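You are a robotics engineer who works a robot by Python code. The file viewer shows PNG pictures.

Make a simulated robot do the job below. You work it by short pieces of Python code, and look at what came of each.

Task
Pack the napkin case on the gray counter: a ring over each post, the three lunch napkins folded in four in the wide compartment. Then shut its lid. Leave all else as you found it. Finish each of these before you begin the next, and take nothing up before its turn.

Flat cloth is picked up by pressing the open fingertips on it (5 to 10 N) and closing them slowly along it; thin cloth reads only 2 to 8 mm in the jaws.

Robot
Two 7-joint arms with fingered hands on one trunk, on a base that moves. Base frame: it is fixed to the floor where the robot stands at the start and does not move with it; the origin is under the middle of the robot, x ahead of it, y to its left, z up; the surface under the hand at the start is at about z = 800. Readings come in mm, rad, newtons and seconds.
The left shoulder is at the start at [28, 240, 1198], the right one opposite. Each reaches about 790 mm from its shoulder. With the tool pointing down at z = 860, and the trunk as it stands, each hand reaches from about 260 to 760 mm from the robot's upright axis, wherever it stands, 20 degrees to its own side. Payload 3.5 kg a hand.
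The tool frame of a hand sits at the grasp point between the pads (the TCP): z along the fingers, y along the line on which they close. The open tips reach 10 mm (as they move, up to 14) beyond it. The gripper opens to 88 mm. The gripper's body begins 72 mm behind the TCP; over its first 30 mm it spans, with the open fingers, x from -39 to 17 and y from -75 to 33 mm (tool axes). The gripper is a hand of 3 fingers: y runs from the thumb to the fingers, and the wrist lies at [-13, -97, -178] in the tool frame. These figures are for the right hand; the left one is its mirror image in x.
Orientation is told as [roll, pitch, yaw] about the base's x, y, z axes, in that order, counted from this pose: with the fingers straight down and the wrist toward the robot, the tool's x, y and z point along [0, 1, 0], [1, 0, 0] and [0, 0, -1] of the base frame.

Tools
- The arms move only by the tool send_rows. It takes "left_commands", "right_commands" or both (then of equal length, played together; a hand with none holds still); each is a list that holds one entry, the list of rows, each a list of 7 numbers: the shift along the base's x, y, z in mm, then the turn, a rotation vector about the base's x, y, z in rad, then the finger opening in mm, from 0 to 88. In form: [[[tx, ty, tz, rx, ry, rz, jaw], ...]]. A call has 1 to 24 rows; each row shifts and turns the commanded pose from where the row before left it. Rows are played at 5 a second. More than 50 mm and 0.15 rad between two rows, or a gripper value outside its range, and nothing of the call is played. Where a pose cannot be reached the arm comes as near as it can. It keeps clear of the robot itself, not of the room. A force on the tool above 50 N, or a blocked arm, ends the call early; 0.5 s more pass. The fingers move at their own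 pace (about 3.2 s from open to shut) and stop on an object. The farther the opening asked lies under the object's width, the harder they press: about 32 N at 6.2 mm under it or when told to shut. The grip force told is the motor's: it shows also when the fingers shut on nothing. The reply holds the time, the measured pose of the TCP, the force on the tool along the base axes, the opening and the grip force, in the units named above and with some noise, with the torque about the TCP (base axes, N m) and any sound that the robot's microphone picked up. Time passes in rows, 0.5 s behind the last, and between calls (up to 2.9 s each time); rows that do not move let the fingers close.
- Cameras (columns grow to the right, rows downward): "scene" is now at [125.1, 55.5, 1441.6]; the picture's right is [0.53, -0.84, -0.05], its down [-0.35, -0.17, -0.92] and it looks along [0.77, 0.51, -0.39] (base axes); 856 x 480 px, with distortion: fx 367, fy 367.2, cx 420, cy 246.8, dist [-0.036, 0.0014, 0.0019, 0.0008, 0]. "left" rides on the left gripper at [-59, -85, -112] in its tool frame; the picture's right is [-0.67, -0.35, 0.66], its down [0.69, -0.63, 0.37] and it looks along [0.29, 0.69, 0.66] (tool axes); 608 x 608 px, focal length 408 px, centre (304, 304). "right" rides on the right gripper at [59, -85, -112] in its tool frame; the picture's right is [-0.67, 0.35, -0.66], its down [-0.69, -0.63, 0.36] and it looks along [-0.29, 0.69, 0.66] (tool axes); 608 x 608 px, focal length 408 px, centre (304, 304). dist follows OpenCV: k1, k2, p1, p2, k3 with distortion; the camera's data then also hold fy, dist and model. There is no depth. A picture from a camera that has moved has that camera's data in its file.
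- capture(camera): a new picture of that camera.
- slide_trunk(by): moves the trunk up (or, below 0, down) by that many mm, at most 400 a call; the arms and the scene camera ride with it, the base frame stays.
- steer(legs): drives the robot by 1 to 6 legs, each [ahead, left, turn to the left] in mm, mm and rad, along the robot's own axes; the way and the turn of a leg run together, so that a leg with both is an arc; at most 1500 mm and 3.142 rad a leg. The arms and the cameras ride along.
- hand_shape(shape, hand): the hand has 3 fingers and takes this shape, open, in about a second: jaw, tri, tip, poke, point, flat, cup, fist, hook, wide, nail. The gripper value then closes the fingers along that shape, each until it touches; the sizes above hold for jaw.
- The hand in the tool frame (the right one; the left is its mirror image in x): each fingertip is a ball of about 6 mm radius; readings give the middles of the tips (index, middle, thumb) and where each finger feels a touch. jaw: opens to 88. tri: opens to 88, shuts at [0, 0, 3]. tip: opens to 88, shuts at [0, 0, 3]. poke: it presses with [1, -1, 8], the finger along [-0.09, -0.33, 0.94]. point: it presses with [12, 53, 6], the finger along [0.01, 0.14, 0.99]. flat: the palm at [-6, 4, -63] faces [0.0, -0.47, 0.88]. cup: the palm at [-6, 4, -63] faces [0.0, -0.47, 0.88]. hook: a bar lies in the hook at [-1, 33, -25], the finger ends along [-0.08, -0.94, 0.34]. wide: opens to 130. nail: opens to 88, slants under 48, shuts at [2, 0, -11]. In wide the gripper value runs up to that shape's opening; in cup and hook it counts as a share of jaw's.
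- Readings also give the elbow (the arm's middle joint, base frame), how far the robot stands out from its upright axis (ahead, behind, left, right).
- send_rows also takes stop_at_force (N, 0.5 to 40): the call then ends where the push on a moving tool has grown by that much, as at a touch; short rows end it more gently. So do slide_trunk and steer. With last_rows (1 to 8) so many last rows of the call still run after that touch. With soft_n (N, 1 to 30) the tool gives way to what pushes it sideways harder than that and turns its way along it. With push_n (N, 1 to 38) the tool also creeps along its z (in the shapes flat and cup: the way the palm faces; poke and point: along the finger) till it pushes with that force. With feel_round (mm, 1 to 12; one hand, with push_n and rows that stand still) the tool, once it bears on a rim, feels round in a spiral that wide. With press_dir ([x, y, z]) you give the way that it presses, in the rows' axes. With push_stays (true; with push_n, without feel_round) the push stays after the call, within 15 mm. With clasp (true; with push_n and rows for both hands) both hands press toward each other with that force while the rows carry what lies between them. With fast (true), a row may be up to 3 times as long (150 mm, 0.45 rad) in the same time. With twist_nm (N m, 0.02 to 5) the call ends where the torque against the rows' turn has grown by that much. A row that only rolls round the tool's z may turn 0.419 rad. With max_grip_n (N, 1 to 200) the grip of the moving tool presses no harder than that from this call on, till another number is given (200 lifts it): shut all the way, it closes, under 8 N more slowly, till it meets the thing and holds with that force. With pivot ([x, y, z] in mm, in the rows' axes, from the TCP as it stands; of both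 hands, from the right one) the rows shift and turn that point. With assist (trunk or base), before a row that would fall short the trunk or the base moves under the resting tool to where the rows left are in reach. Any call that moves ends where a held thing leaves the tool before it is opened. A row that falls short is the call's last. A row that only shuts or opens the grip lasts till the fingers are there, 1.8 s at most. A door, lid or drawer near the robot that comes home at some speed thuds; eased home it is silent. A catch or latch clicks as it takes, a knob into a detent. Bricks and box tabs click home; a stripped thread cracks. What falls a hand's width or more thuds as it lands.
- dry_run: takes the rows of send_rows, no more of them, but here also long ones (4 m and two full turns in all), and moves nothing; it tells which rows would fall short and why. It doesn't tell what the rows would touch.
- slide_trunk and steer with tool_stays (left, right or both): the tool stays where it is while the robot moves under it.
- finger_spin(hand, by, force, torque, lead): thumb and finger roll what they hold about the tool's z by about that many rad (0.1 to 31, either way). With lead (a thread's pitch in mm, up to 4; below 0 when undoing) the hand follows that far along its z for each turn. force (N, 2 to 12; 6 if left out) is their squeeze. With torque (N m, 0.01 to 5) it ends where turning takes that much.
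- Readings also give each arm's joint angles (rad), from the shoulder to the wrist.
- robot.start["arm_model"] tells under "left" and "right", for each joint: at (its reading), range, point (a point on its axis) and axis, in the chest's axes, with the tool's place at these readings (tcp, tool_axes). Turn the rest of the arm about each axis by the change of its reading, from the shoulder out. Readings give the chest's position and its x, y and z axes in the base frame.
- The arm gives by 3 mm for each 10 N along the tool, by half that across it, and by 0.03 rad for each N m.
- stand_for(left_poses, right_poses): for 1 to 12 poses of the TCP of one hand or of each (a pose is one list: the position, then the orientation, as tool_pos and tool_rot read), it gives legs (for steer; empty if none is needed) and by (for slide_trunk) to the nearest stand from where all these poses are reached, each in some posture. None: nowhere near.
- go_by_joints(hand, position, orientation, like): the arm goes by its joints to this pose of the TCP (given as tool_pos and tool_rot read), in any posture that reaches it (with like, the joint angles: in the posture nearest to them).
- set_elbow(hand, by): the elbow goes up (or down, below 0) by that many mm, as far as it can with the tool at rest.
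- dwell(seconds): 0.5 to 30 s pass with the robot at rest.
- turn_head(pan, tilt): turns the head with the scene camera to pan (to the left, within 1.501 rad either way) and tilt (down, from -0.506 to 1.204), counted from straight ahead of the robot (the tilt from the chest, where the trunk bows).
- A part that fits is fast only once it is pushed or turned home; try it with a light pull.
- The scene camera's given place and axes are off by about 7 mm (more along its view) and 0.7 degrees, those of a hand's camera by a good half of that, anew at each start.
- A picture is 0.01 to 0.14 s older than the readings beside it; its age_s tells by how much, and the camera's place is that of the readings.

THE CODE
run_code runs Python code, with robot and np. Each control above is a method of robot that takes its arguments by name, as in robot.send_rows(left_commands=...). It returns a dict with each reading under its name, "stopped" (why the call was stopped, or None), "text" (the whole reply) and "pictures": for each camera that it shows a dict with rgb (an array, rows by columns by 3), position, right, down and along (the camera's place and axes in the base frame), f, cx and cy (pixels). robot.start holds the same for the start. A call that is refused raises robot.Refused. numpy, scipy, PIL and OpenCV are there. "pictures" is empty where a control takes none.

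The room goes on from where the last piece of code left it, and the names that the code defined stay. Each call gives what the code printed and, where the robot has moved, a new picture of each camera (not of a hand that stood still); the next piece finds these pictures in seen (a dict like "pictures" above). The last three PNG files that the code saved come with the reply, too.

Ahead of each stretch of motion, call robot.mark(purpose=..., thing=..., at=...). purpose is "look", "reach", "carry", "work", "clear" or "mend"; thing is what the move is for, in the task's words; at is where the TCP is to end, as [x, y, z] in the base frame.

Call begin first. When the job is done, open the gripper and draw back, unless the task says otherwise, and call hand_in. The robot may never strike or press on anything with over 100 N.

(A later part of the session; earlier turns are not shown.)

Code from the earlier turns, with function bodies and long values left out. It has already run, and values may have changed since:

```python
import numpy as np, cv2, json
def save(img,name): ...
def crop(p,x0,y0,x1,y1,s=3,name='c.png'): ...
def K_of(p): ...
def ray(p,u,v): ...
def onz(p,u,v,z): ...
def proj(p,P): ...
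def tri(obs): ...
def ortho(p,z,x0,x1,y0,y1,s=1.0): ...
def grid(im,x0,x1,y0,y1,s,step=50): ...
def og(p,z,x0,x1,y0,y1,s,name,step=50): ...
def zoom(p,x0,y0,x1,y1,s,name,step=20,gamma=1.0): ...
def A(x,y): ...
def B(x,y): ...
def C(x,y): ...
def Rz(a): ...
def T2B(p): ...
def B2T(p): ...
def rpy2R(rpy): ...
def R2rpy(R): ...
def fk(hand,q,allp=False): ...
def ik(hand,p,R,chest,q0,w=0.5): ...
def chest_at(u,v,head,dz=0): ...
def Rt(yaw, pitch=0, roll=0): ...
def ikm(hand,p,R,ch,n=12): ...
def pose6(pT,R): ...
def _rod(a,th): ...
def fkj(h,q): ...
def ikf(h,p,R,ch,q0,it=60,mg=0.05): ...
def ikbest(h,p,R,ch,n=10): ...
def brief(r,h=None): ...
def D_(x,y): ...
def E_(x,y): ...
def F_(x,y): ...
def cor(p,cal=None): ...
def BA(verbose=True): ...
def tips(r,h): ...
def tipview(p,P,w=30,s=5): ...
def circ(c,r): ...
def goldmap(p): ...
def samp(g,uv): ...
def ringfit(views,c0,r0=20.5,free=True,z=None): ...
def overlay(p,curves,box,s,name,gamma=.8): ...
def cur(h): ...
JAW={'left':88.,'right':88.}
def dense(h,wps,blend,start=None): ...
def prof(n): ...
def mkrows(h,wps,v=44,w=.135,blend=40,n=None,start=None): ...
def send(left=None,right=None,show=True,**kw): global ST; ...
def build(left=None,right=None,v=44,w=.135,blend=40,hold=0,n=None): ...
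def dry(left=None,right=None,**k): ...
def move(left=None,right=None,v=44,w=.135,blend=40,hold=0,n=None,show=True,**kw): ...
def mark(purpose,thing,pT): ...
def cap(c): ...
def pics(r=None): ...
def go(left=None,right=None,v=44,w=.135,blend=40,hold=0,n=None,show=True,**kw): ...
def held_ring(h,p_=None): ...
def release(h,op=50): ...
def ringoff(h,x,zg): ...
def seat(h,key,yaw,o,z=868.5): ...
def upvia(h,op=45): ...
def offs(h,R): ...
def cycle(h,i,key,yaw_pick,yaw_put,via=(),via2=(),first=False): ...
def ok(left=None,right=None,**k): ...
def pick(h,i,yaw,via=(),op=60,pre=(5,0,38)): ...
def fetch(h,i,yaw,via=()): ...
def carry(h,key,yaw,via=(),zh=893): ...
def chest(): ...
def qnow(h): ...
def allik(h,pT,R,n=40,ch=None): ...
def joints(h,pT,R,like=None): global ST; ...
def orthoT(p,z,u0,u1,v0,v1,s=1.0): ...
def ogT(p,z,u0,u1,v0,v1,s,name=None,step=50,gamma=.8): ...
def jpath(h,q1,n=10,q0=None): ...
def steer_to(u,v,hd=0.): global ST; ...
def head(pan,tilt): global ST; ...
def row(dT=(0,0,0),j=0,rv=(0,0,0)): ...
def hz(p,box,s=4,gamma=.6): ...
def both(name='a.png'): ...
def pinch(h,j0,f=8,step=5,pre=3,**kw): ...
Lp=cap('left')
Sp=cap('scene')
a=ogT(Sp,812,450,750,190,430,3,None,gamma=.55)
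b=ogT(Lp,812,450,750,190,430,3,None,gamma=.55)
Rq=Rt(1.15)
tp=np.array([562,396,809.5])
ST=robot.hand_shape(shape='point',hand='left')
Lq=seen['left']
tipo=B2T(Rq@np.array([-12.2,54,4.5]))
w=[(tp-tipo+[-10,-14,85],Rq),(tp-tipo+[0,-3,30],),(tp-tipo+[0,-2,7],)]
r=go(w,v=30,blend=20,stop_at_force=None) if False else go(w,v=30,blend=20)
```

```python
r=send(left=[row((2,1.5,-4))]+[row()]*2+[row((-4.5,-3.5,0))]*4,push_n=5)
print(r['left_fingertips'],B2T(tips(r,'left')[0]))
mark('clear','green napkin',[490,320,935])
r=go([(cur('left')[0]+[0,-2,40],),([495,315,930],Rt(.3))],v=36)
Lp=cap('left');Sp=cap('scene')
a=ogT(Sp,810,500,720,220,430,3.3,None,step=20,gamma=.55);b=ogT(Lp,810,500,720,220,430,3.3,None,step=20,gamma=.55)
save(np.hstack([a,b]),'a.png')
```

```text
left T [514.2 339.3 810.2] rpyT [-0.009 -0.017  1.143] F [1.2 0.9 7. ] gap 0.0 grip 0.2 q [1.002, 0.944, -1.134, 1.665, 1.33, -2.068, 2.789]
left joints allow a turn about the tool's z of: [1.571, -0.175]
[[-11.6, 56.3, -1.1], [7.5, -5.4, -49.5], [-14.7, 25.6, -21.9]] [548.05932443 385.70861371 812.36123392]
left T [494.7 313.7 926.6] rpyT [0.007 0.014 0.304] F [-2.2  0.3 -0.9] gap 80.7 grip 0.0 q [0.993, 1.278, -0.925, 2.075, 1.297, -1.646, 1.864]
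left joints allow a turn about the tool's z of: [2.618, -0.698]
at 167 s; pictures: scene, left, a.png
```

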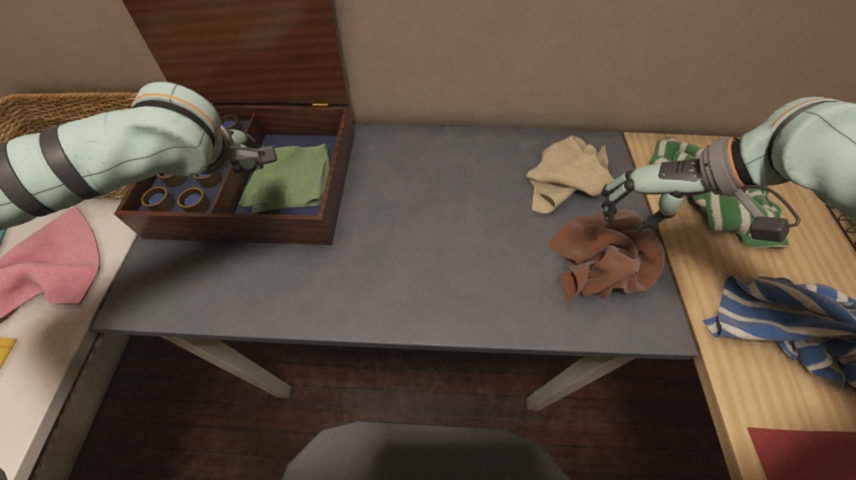

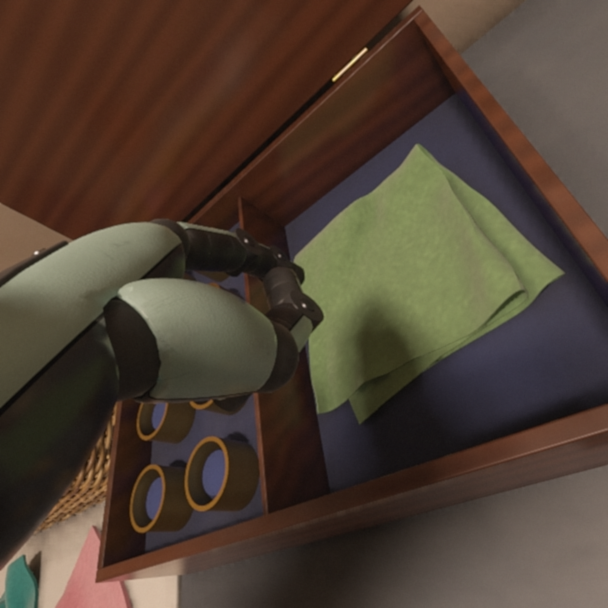

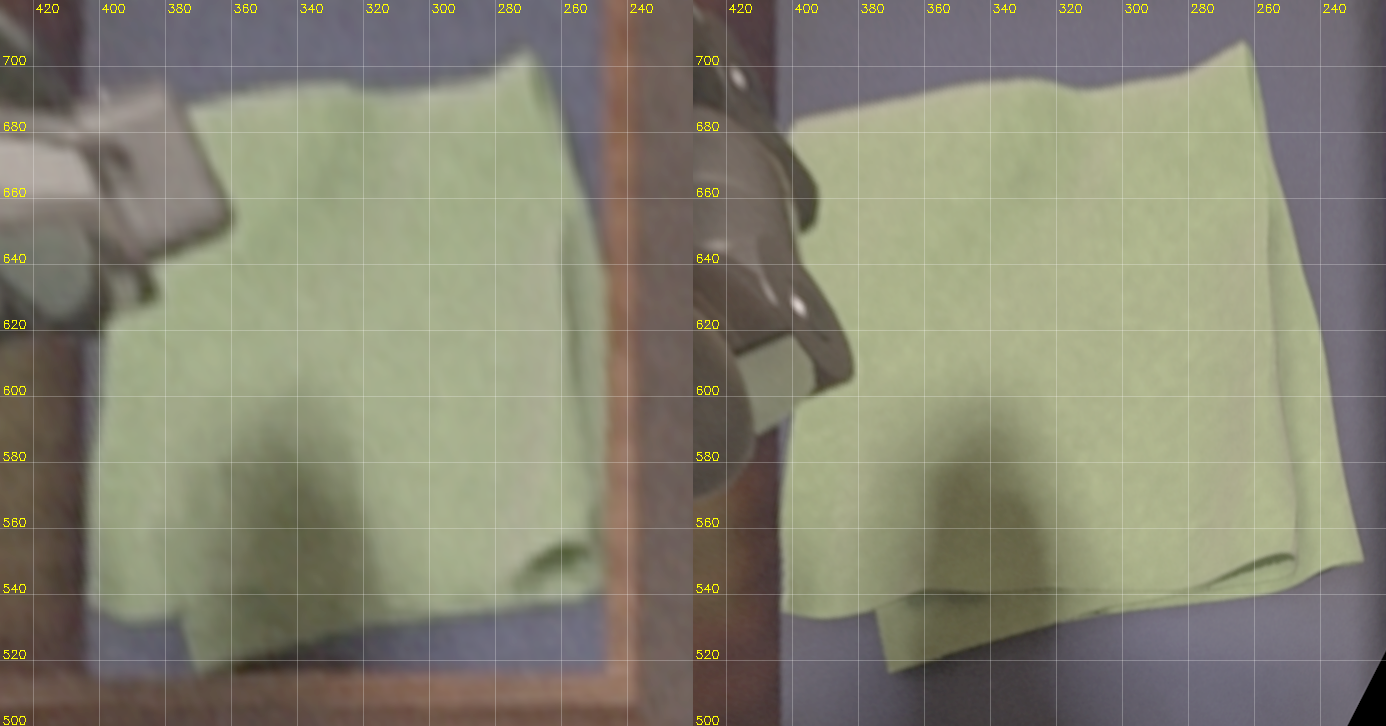

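```python
Rp=cap('right');Sp=cap('scene')
def trT(*o):
    X,e=tri([(cor(p),u,v) for p,u,v in o]);return B2T(X).round(1),[float(np.linalg.norm(x).round(1)) for x in e]
def G(x,y): return (x/2.6-.5,290+y/2.6-.5)
def H(x,y): return (515+x/6-.5,120+y/6-.5)
print('A',trT((Rp,*G(570,148)),(Sp,*H(198,750))))
print('B',trT((Rp,*G(106,60)),(Sp,*H(316,1103))))
print('C',trT((Rp,*G(127,222)),(Sp,*H(418,1066))))
print('D',trT((Rp,*G(79,388)),(Sp,*H(528,1070))))
print('top',trT((Rp,*G(388,308)),(Sp,*H(560,752))))
a=ogT(Rp,804,340,570,-370,-130,3,None,step=20,gamma=.6);b=ogT(Sp,804,340,570,-370,-130,3,None,step=20,gamma=.6)
save(np.hstack([a,b]),'a.png')
```

```text
A (array([ 479.2, -168. ,  799.6]), [0.9, 0.4])
B (array([ 365.4, -182. ,  807. ]), [1.2, 0.4])
C (array([ 379.2, -213.2,  802.3]), [0.6, 0.2])
D (array([ 380.9, -245.2,  797.7]), [0.5, 0.1])
top (array([ 422.7, -235. ,  872.1]), [27.5, 7.7])
at 167 s; pictures: a.png
```

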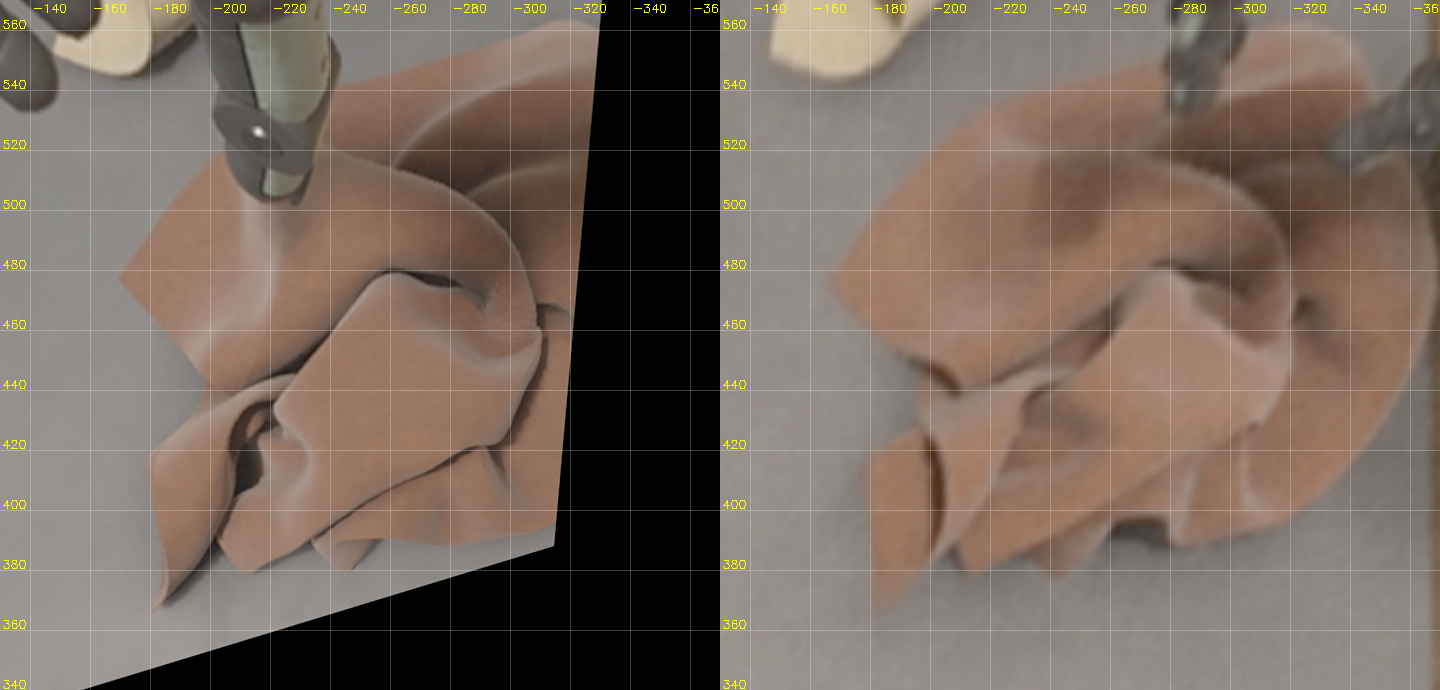

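```python
ST=robot.hand_shape(shape='jaw',hand='left');JAW['left']=88.
RA=Rt(1.57);gA=np.array([477.5,-190,814])
Rw=[(gA+[-5,-5,50],RA,24),(gA,RA)]
Lw=[([440,260,950],Rt(0,0,-.5),50),([410,220,940],Rt(0,0,-1.2),50)]
print(ok(Lw,Rw))
for pit in (0,.4,.8):
    print(pit,ok(right=Rw+[(gA+[0,10,120],),([470,-110,1050],Rt(.9,pit*.6)),([470,-60,1190],Rt(.3,pit))]))
mark('reach','brown napkin',gA)
r=go(Lw,Rw,blend=25)
print(B2T(tips(r,'right').T).T)
```

```text
OK
0 OK
0.4 OK
0.8 OK
left T [409.7 219.2 939.3] rpyT [-1.199 -0.002 -0.003] F [1.6 1.6 1.1] gap 50.3 grip 0.1 q [0.133, 1.239, -0.387, 2.124, 2.032, -0.293, 0.49]
right T [ 477.4 -190.   813.6] rpyT [0.    0.005 1.564] F [ 0.6 -1.   2.6] gap 23.7 grip 0.1 q [0.745, 0.899, -0.653, 1.492, 2.065, -1.473, -0.709]
left joints allow a turn about the tool's z of: [1.571, -0.175] | right joints allow a turn about the tool's z of: [3.316, -3.491]
[[ 472.52759752 -172.0597296   810.51053787]
 [ 486.32401359 -172.65082828  810.41303911]
 [ 476.8819164  -209.48916104  810.59753834]]
at 172 s; pictures: scene, right, left
```

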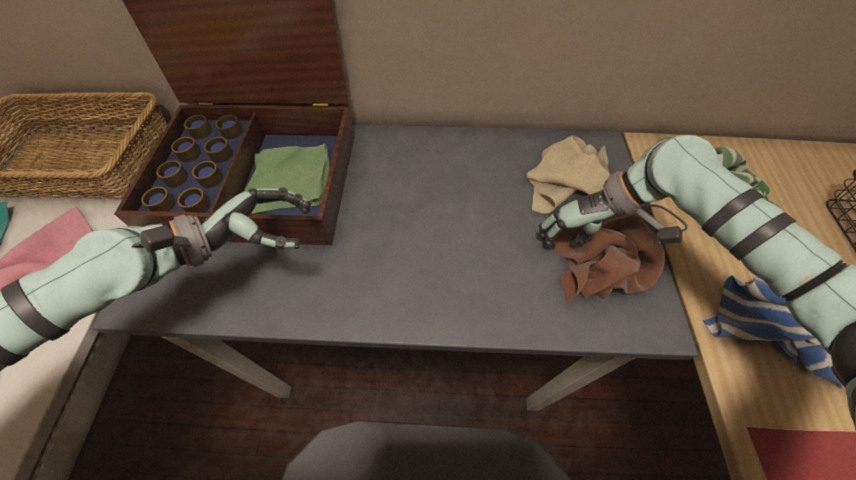

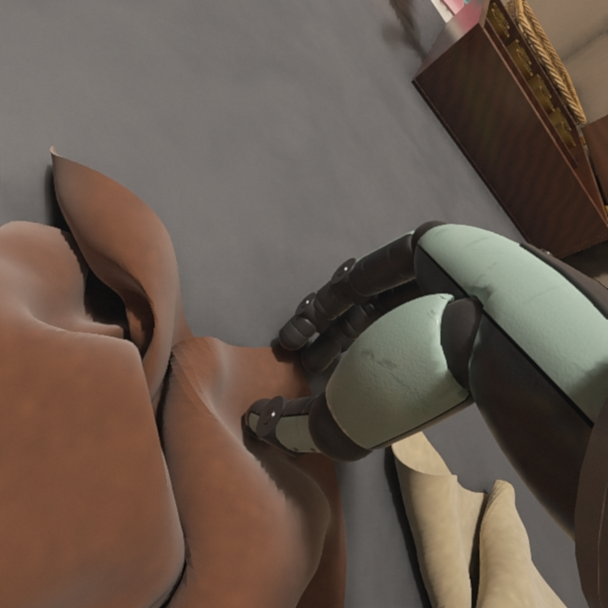

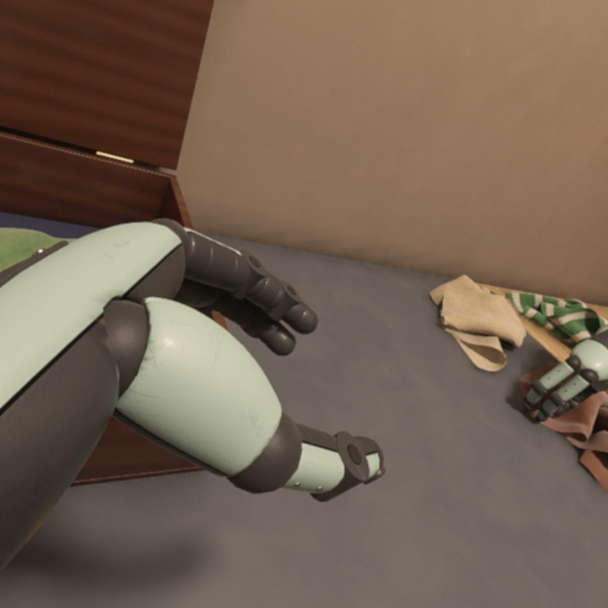

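```python
mark('work','brown napkin',gA)
r=send(right=[row((0,-5,-1),24)],max_grip_n=20,show=False)
r=pinch('right',24,8,step=4,pre=4)
save(hz(cap('right'),(170,260,400,490),4),'a.png')
```

```text
STOPPED: stopped in row 7 (right hand): the held thing left the tool; the commanded pose is now the measured one
right T [ 477.2 -194.6  810.6] rpyT [0.    0.005 1.562] F [ 1.4 -0.4  6.7] gap 11.5 grip 0.0 q [0.738, 0.899, -0.649, 1.478, 2.07, -1.475, -0.728]
right joints allow a turn about the tool's z of: [3.316, -3.491] | stopped in row 7 (right hand): the held thing left the tool; the commanded pose is now the measured one
[[5.7, 9.6, 3.2], [-9.3, 11.5, 2.6], [-1.2, -9.1, 1.0]]
at 174 s; pictures: scene, right, a.png
```

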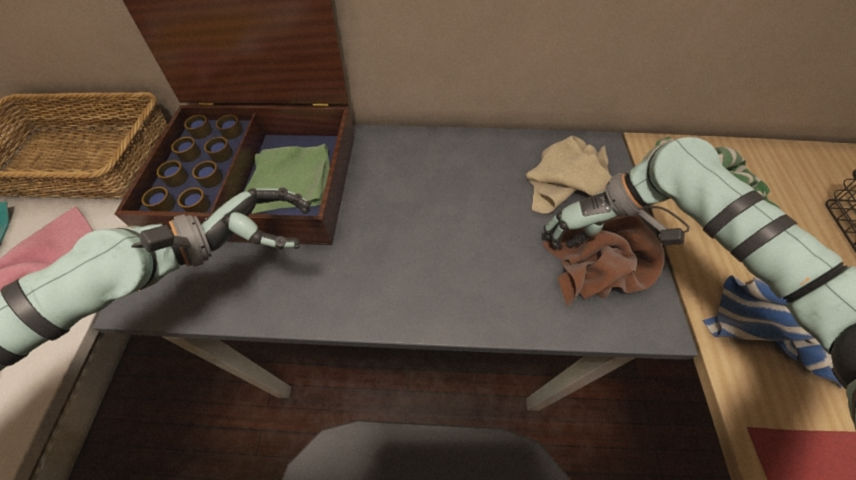

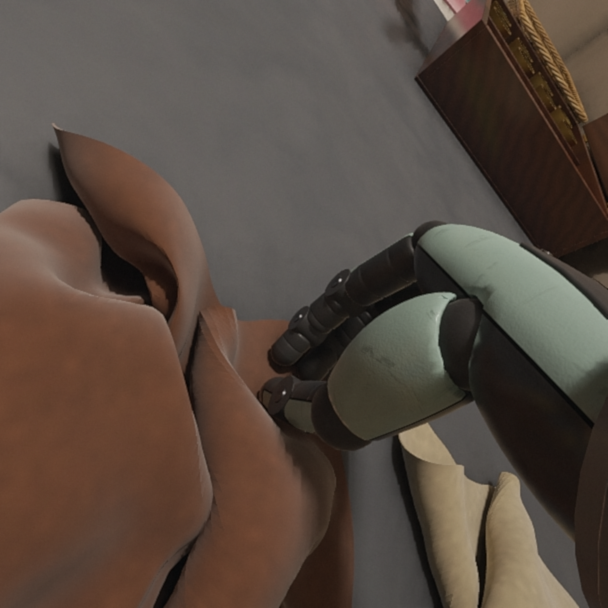

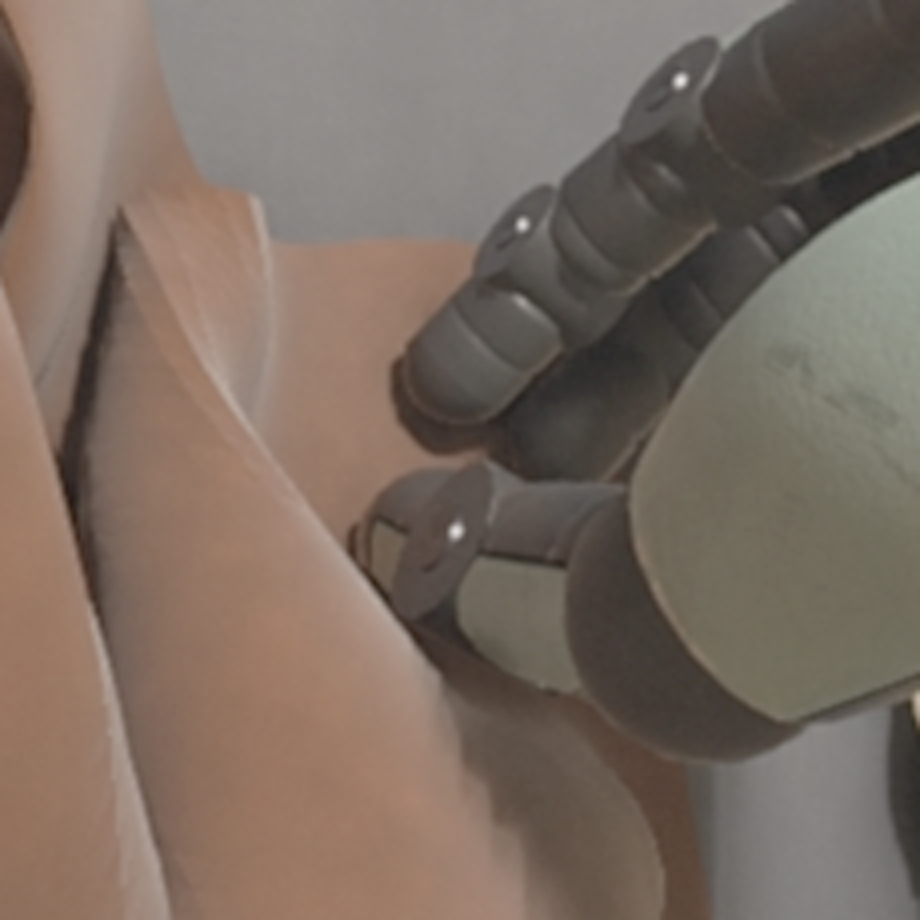

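```python
mark('mend','brown napkin',gA)
JAW['right']=12
RA2=Rt(1.57,-.06)
r=go(right=[([477.5,-193,817],RA2,32)],hold=2,n=2)
Rp=cap('right');Sp=cap('scene');Lp=cap('left')
a=ogT(Rp,801,430,530,-240,-130,6,None,step=10,gamma=.6);b=ogT(Lp,801,430,530,-240,-130,6,None,step=10,gamma=.6)
save(np.hstack([a,b]),'a.png');print(B2T(tips(r,'right').T).T)
```

```text
right T [ 477.6 -193.4  815.2] rpyT [-0.002  0.061  1.569] F [ 0.9 -1.   0.2] gap 33.7 grip 0.2 q [0.77, 0.909, -0.681, 1.51, 2.033, -1.491, -0.663]
right joints allow a turn about the tool's z of: [3.316, -3.491]
[[ 472.4340808  -172.18250216  810.99042833]
 [ 485.43447628 -171.79592829  811.09180889]
 [ 477.26128709 -216.60902872  815.31614412]]
at 176 s; pictures: scene, right, a.png
```

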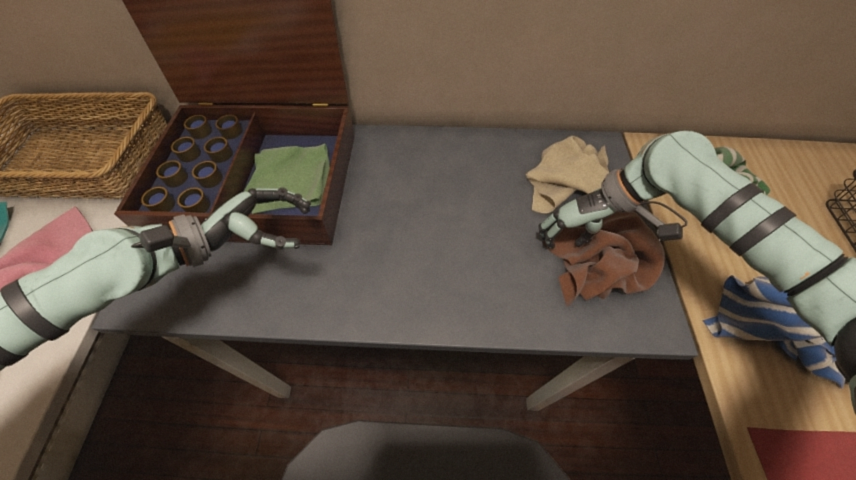

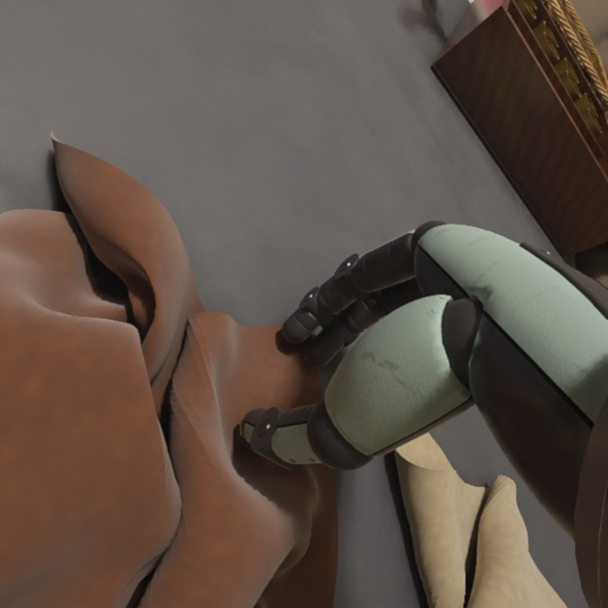

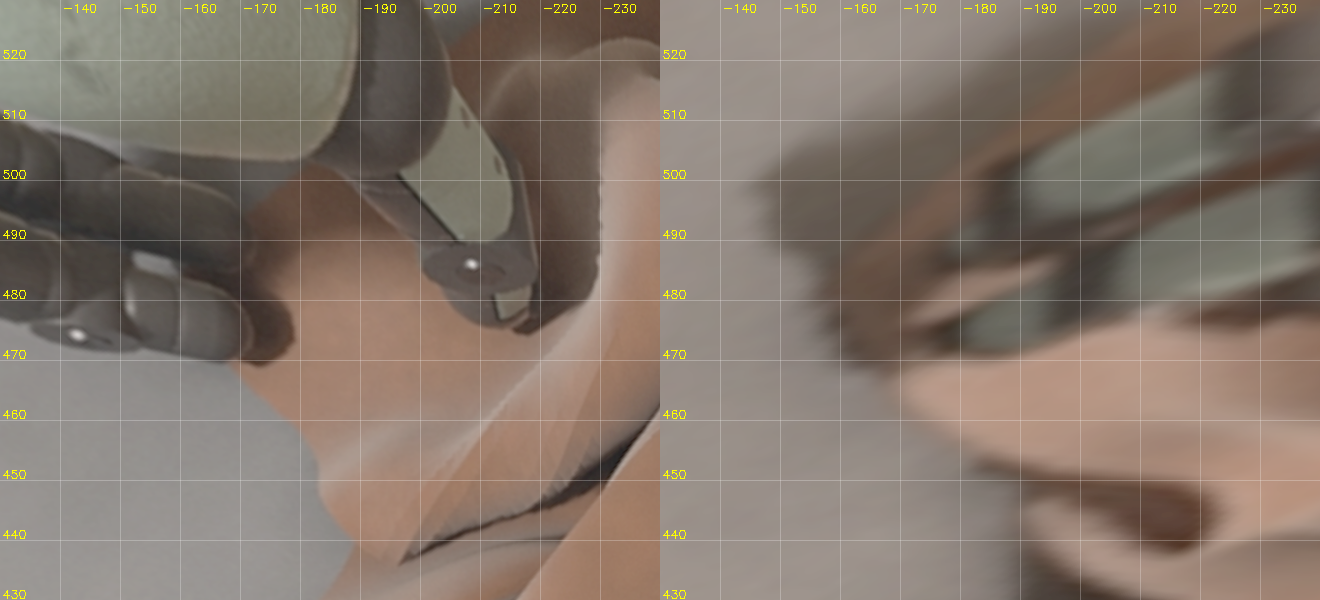

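```python
def pinch2(h,j0,f=9,step=5,dz=-3):
    r=send(**{h:[row((0,0,dz),j0)]+[row(j=j0)]*4},push_n=f);print(r[h+'_fingertips'])
    if r['stopped']: return r
    js=list(np.arange(j0-step,0,-step))+[0,0,0]
    r=send(**{h:[row(j=j) for j in js]},push_n=f);print(r[h+'_fingertips']);return r
r=pinch2('right',32)
save(hz(cap('right'),(170,260,400,490),4),'a.png')
```

```text
right T [ 477.  -192.7  811.7] rpyT [-0.003  0.054  1.569] F [ 0.2 -0.6 10. ] gap 31.4 grip 0.1 q [0.763, 0.902, -0.677, 1.497, 2.032, -1.484, -0.681]
right joints allow a turn about the tool's z of: [3.316, -3.491]
right_touch: [[7.8, 23.1, 9.7], -, -]
[[4.2, 21.7, 4.1], [-7.8, 21.8, 2.8], [0.3, -23.2, 1.3]]
right T [ 478.2 -192.5  807.8] rpyT [-0.002  0.059  1.569] F [0.6 1.4 5.6] gap 4.1 grip 19.6 q [0.764, 0.895, -0.682, 1.489, 2.023, -1.482, -0.682]
right joints allow a turn about the tool's z of: [3.316, -3.491]
[[5.7, 1.5, -0.5], [-9.8, 4.7, 1.8], [-1.5, 3.5, -1.8]]
at 180 s; pictures: scene, right, a.png
```

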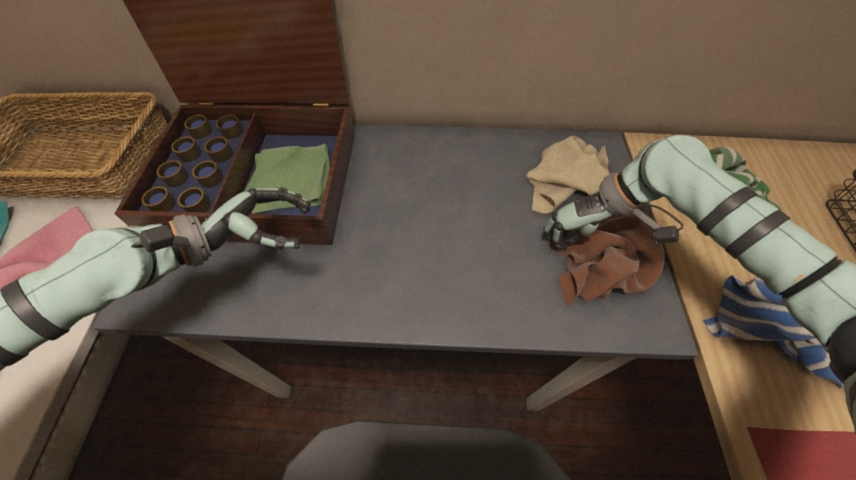

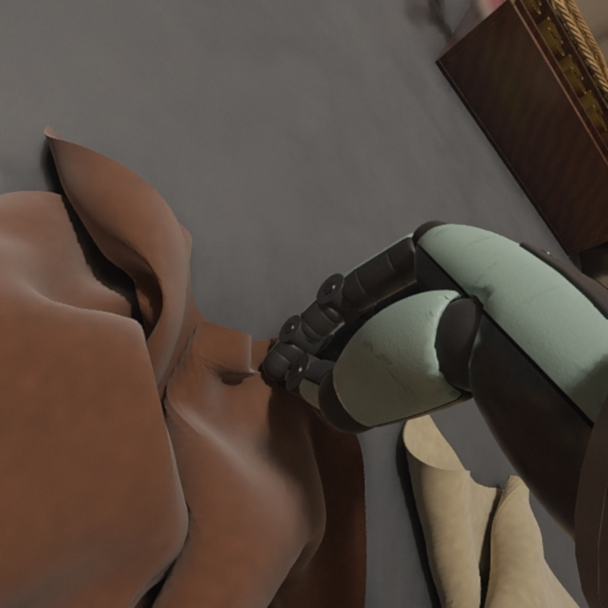

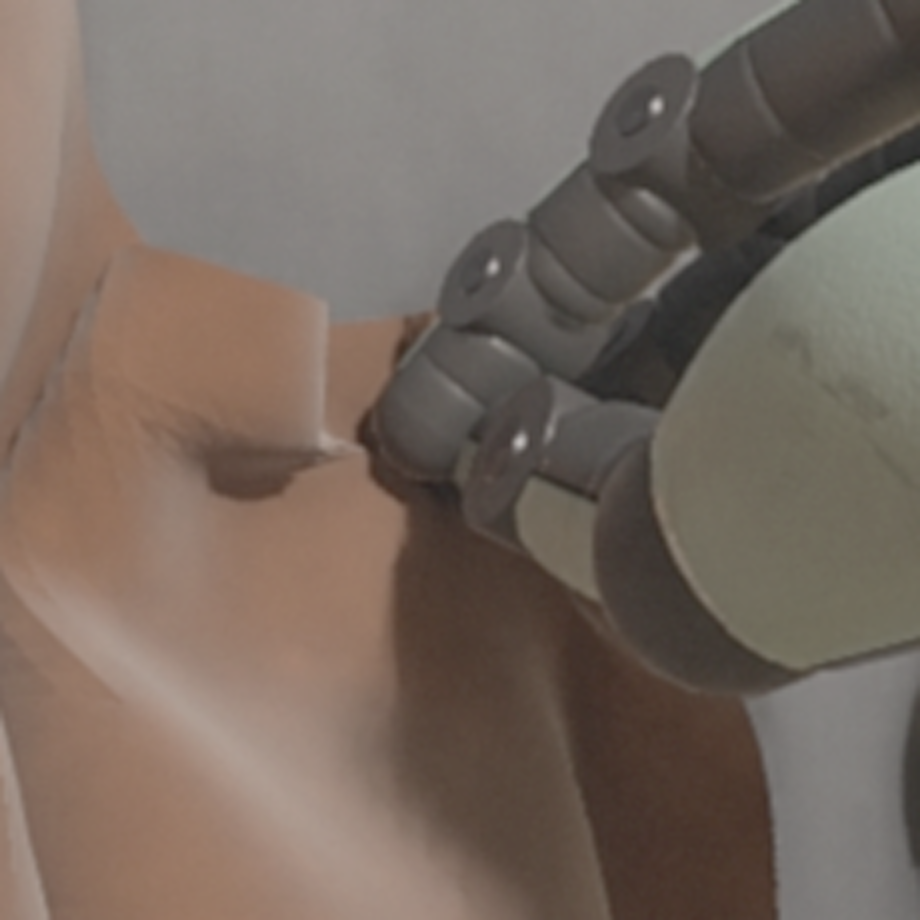

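```python
r=go(right=[(cur('right')[0]+[0,3,28],)],v=12)
print(r['right_fingertips'])
save(np.hstack([hz(cap('right'),(170,260,400,490),3),hz(cap('left'),(480,330,595,445),6)]),'a.png')
```

```text
STOPPED: stopped in row 1 (right hand): the held thing left the tool; the commanded pose is now the measured one
right T [ 477.9 -192.4  811.2] rpyT [-0.002  0.061  1.569] F [-0.9  0.5  1.1] gap 0.0 grip 20.2 q [0.768, 0.901, -0.682, 1.499, 2.025, -1.485, -0.674]
right joints allow a turn about the tool's z of: [3.316, -3.491] | stopped in row 1 (right hand): the held thing left the tool; the commanded pose is now the measured one
[[6.4, -0.2, 2.2], [-9.6, 1.4, 3.8], [-1.8, 1.2, 2.0]]
at 181 s; pictures: scene, right, a.png
```

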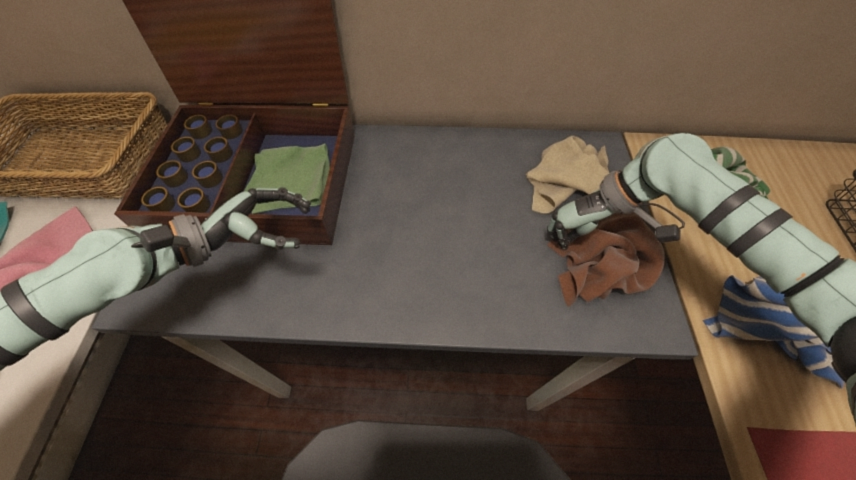

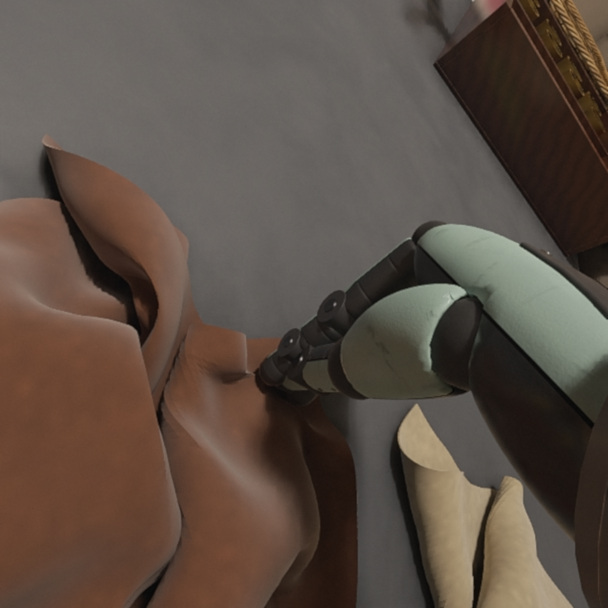

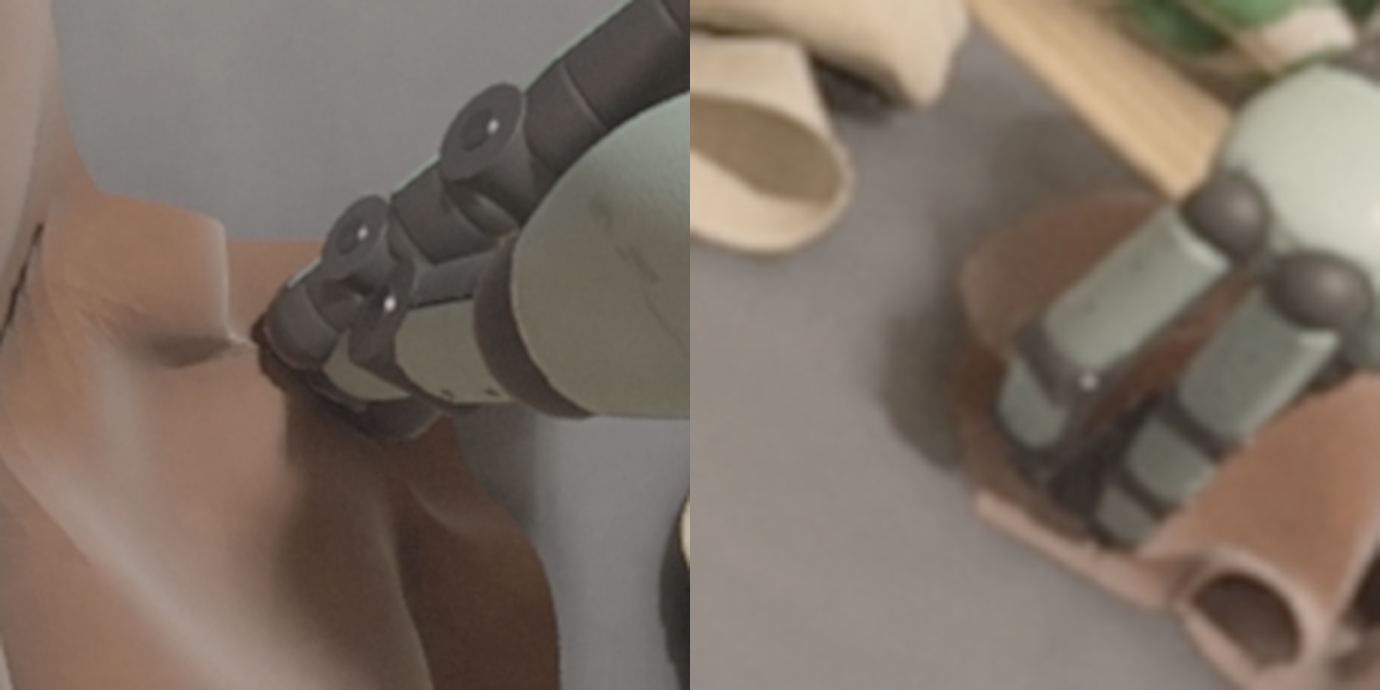

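```python
JAW['right']=0
r=go(right=[([470,-190,850],Rt(1.45),42)],v=16,hold=4)
Rp=cap('right');Sp=cap('scene');Lp=cap('left')
a=ogT(Rp,802,340,550,-270,-120,4,None,step=20,gamma=.6);b=ogT(Sp,802,340,550,-270,-120,4,None,step=20,gamma=.6)
save(np.hstack([a,b]),'a.png');save(hz(Lp,(470,320,608,520),5),'b.png')
```

```text
right T [ 470.4 -190.7  849.2] rpyT [-0.002  0.003  1.454] F [ 1.2  1.6 -0.6] gap 41.1 grip 0.0 q [0.737, 0.99, -0.63, 1.641, 2.044, -1.414, -0.536]
right joints allow a turn about the tool's z of: [2.269, -3.665]
at 185 s; pictures: scene, right, a.png, b.png
```

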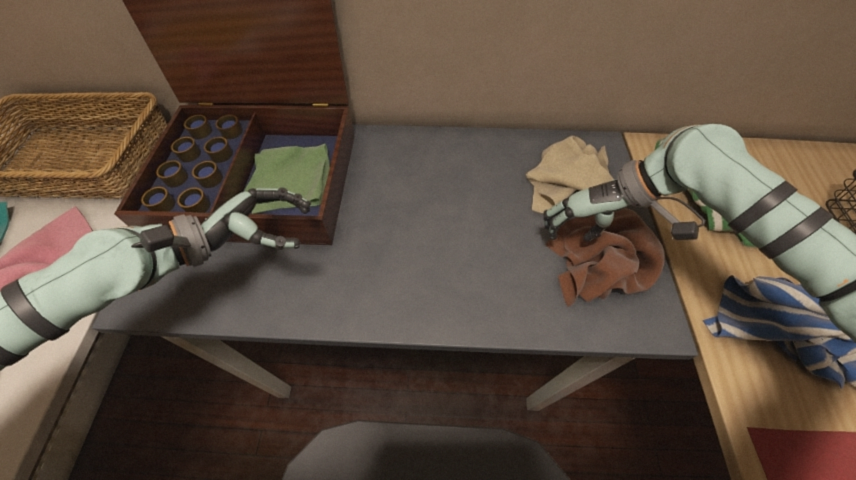

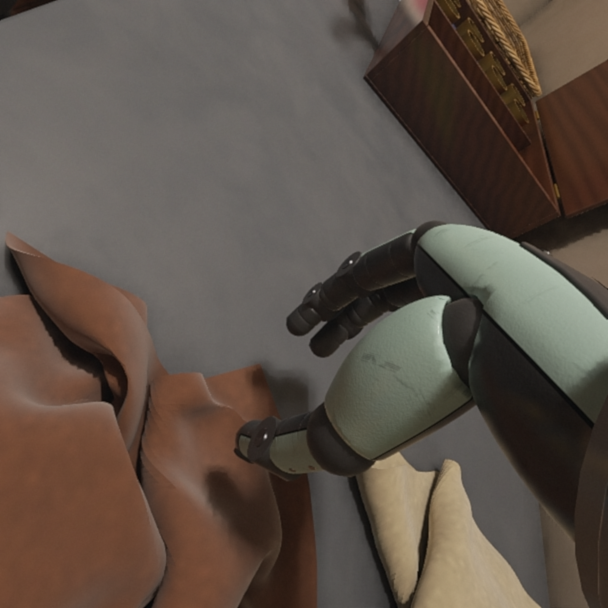

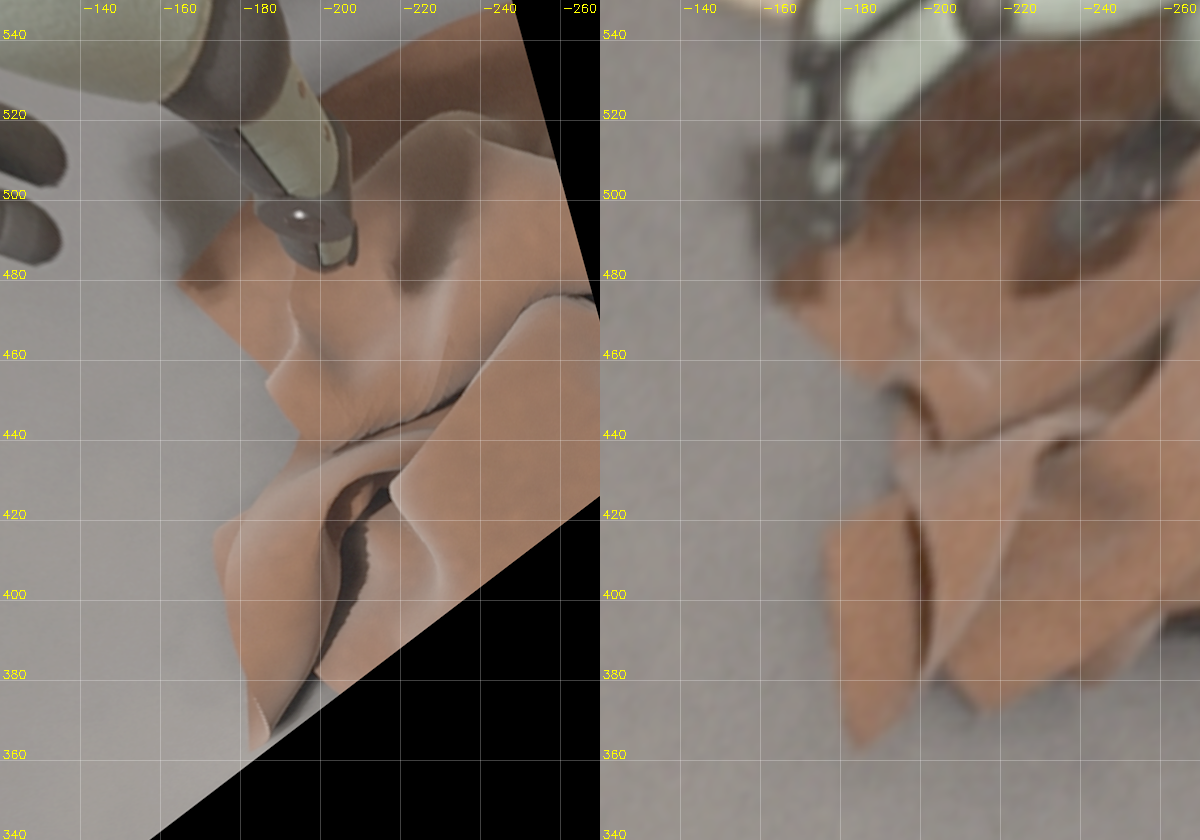

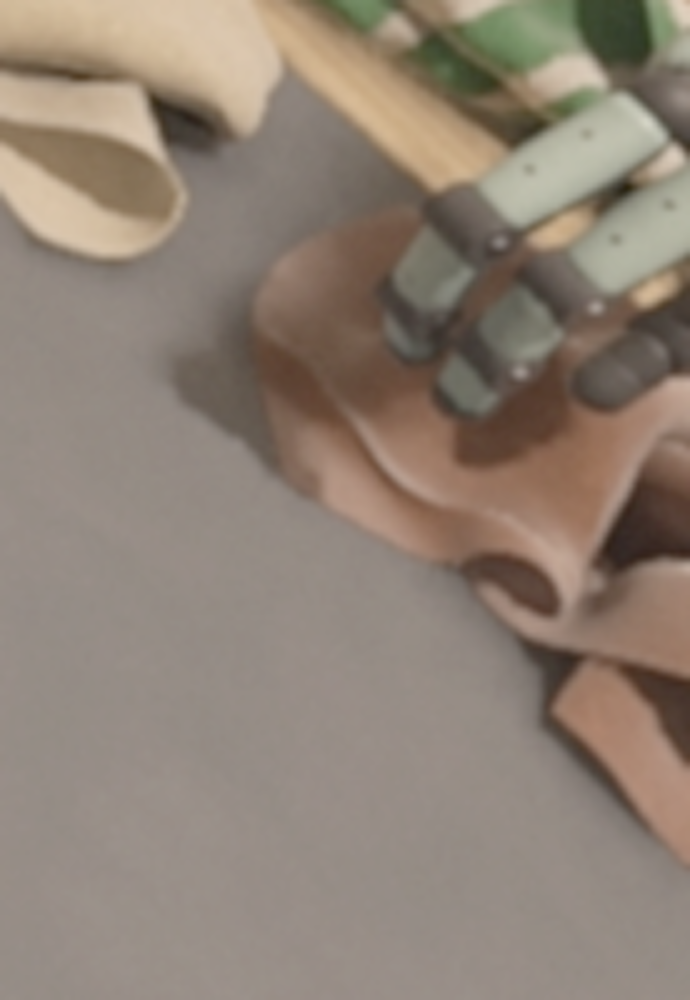

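```python
r=go(right=[([478,-201,830],Rt(1.57,-.03),36),([478,-201,815],)],v=18)
r=pinch2('right',36,f=8)
save(np.hstack([hz(cap('right'),(170,260,400,490),3),hz(cap('left'),(480,330,595,445),6)]),'a.png')
```

```text
right T [ 477.6 -201.   815.2] rpyT [0.002 0.025 1.564] F [ 0.4 -0.5  2.1] gap 36.3 grip 0.1 q [0.749, 0.918, -0.654, 1.487, 2.075, -1.489, -0.712]
right joints allow a turn about the tool's z of: [3.316, -3.491]
right T [ 478.  -200.3  810.8] rpyT [-0.002  0.021  1.564] F [ 0.7 -1.2  8.4] gap 35.5 grip 0.1 q [0.744, 0.909, -0.654, 1.477, 2.07, -1.482, -0.728]
right joints allow a turn about the tool's z of: [3.491, -3.491]
[[4.9, 22.9, 3.0], [-8.2, 23.3, 2.7], [-0.1, -23.8, 1.9]]
right T [ 477.6 -200.2  809.3] rpyT [-0.     0.023  1.564] F [ 0.6 -2.   8.3] gap 7.8 grip 19.5 q [0.744, 0.908, -0.656, 1.473, 2.066, -1.48, -0.728]
right joints allow a turn about the tool's z of: [3.491, -3.491]
[[5.1, 6.7, 2.1], [-10.4, 8.0, 2.4], [1.4, -1.4, -0.1]]
at 192 s; pictures: scene, right, a.png
```

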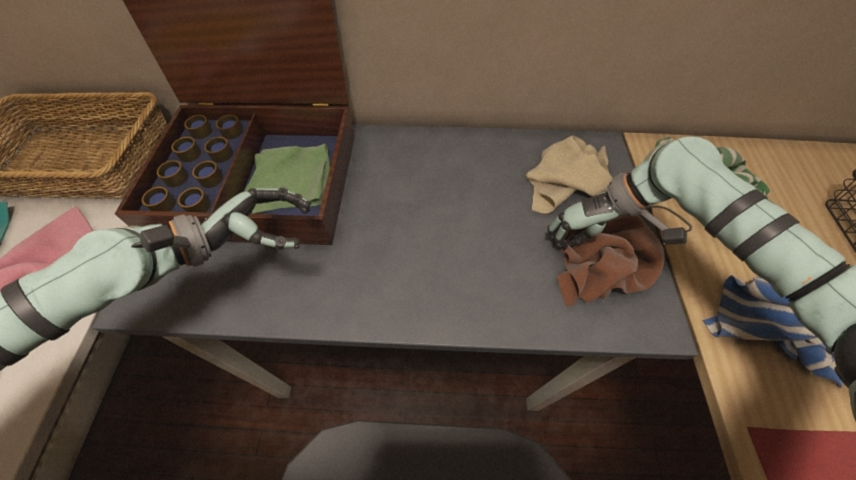

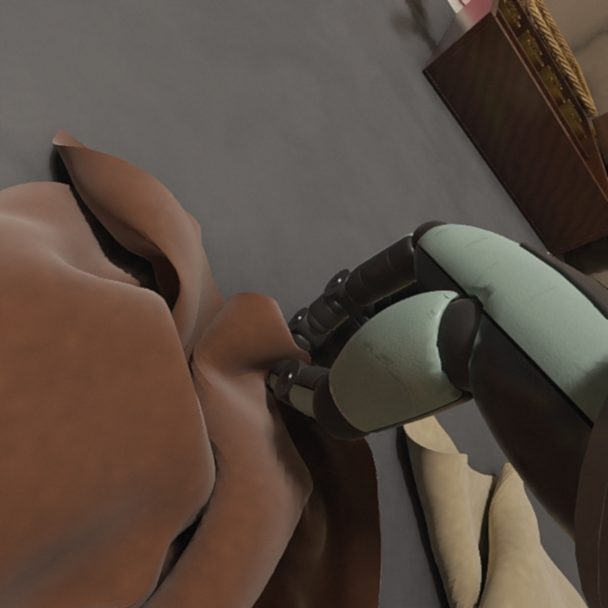

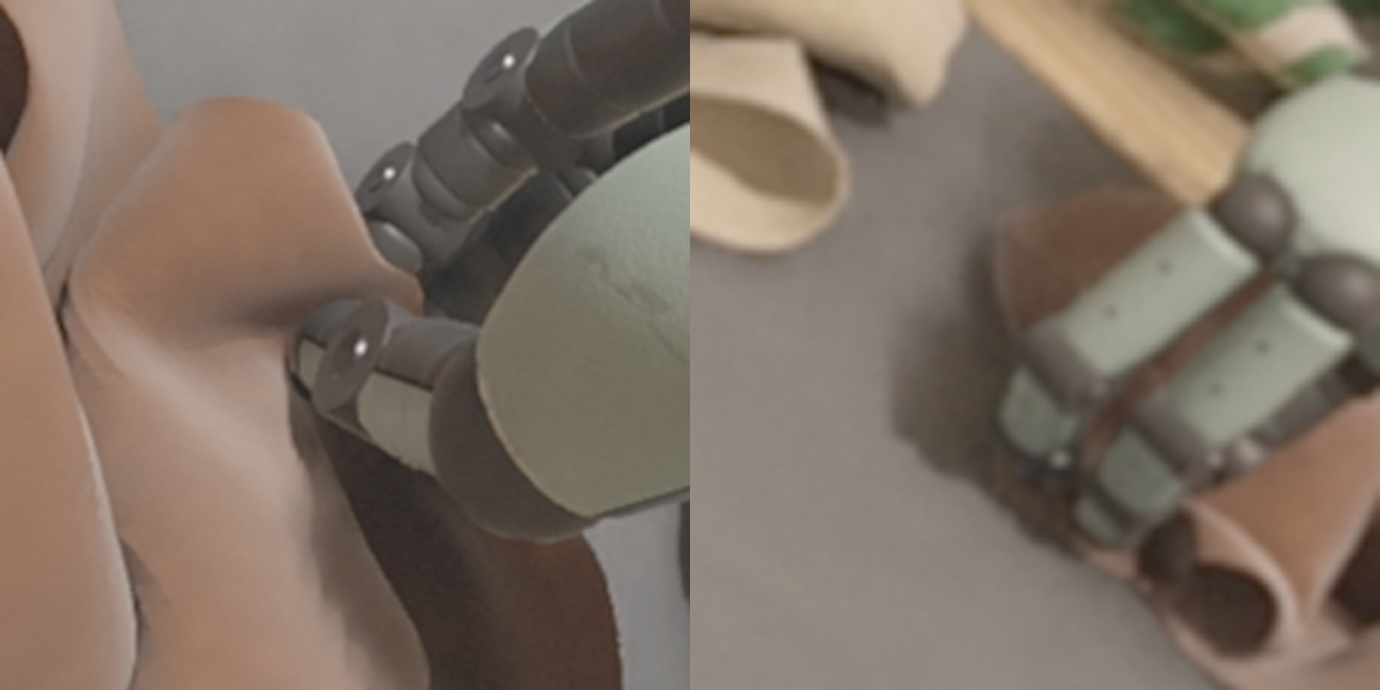

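```python
mark('carry','brown napkin',[470,-70,1200])
r=go(right=[([474,-200,930],Rt(1.4)),([470,-160,1080],Rt(.8,.15)),([470,-80,1200],Rt(.2,.3))],v=34)
Sp=cap('scene');Lp=cap('left')
save(hz(Sp,(420,0,660,300),3.3),'a.png');save(hz(Lp,(330,0,608,460),2.2),'b.png')
```

```text
right T [ 471.1  -80.2 1197.8] rpyT [-0.002 -0.297  0.203] F [-0.2  0.1 -0.2] gap 5.5 grip 19.9 q [1.719, 1.154, -0.887, 2.164, 1.728, -1.822, 1.772]
right joints allow a turn about the tool's z of: [1.745, -2.094]
at 196 s; pictures: scene, right, a.png, b.png
```

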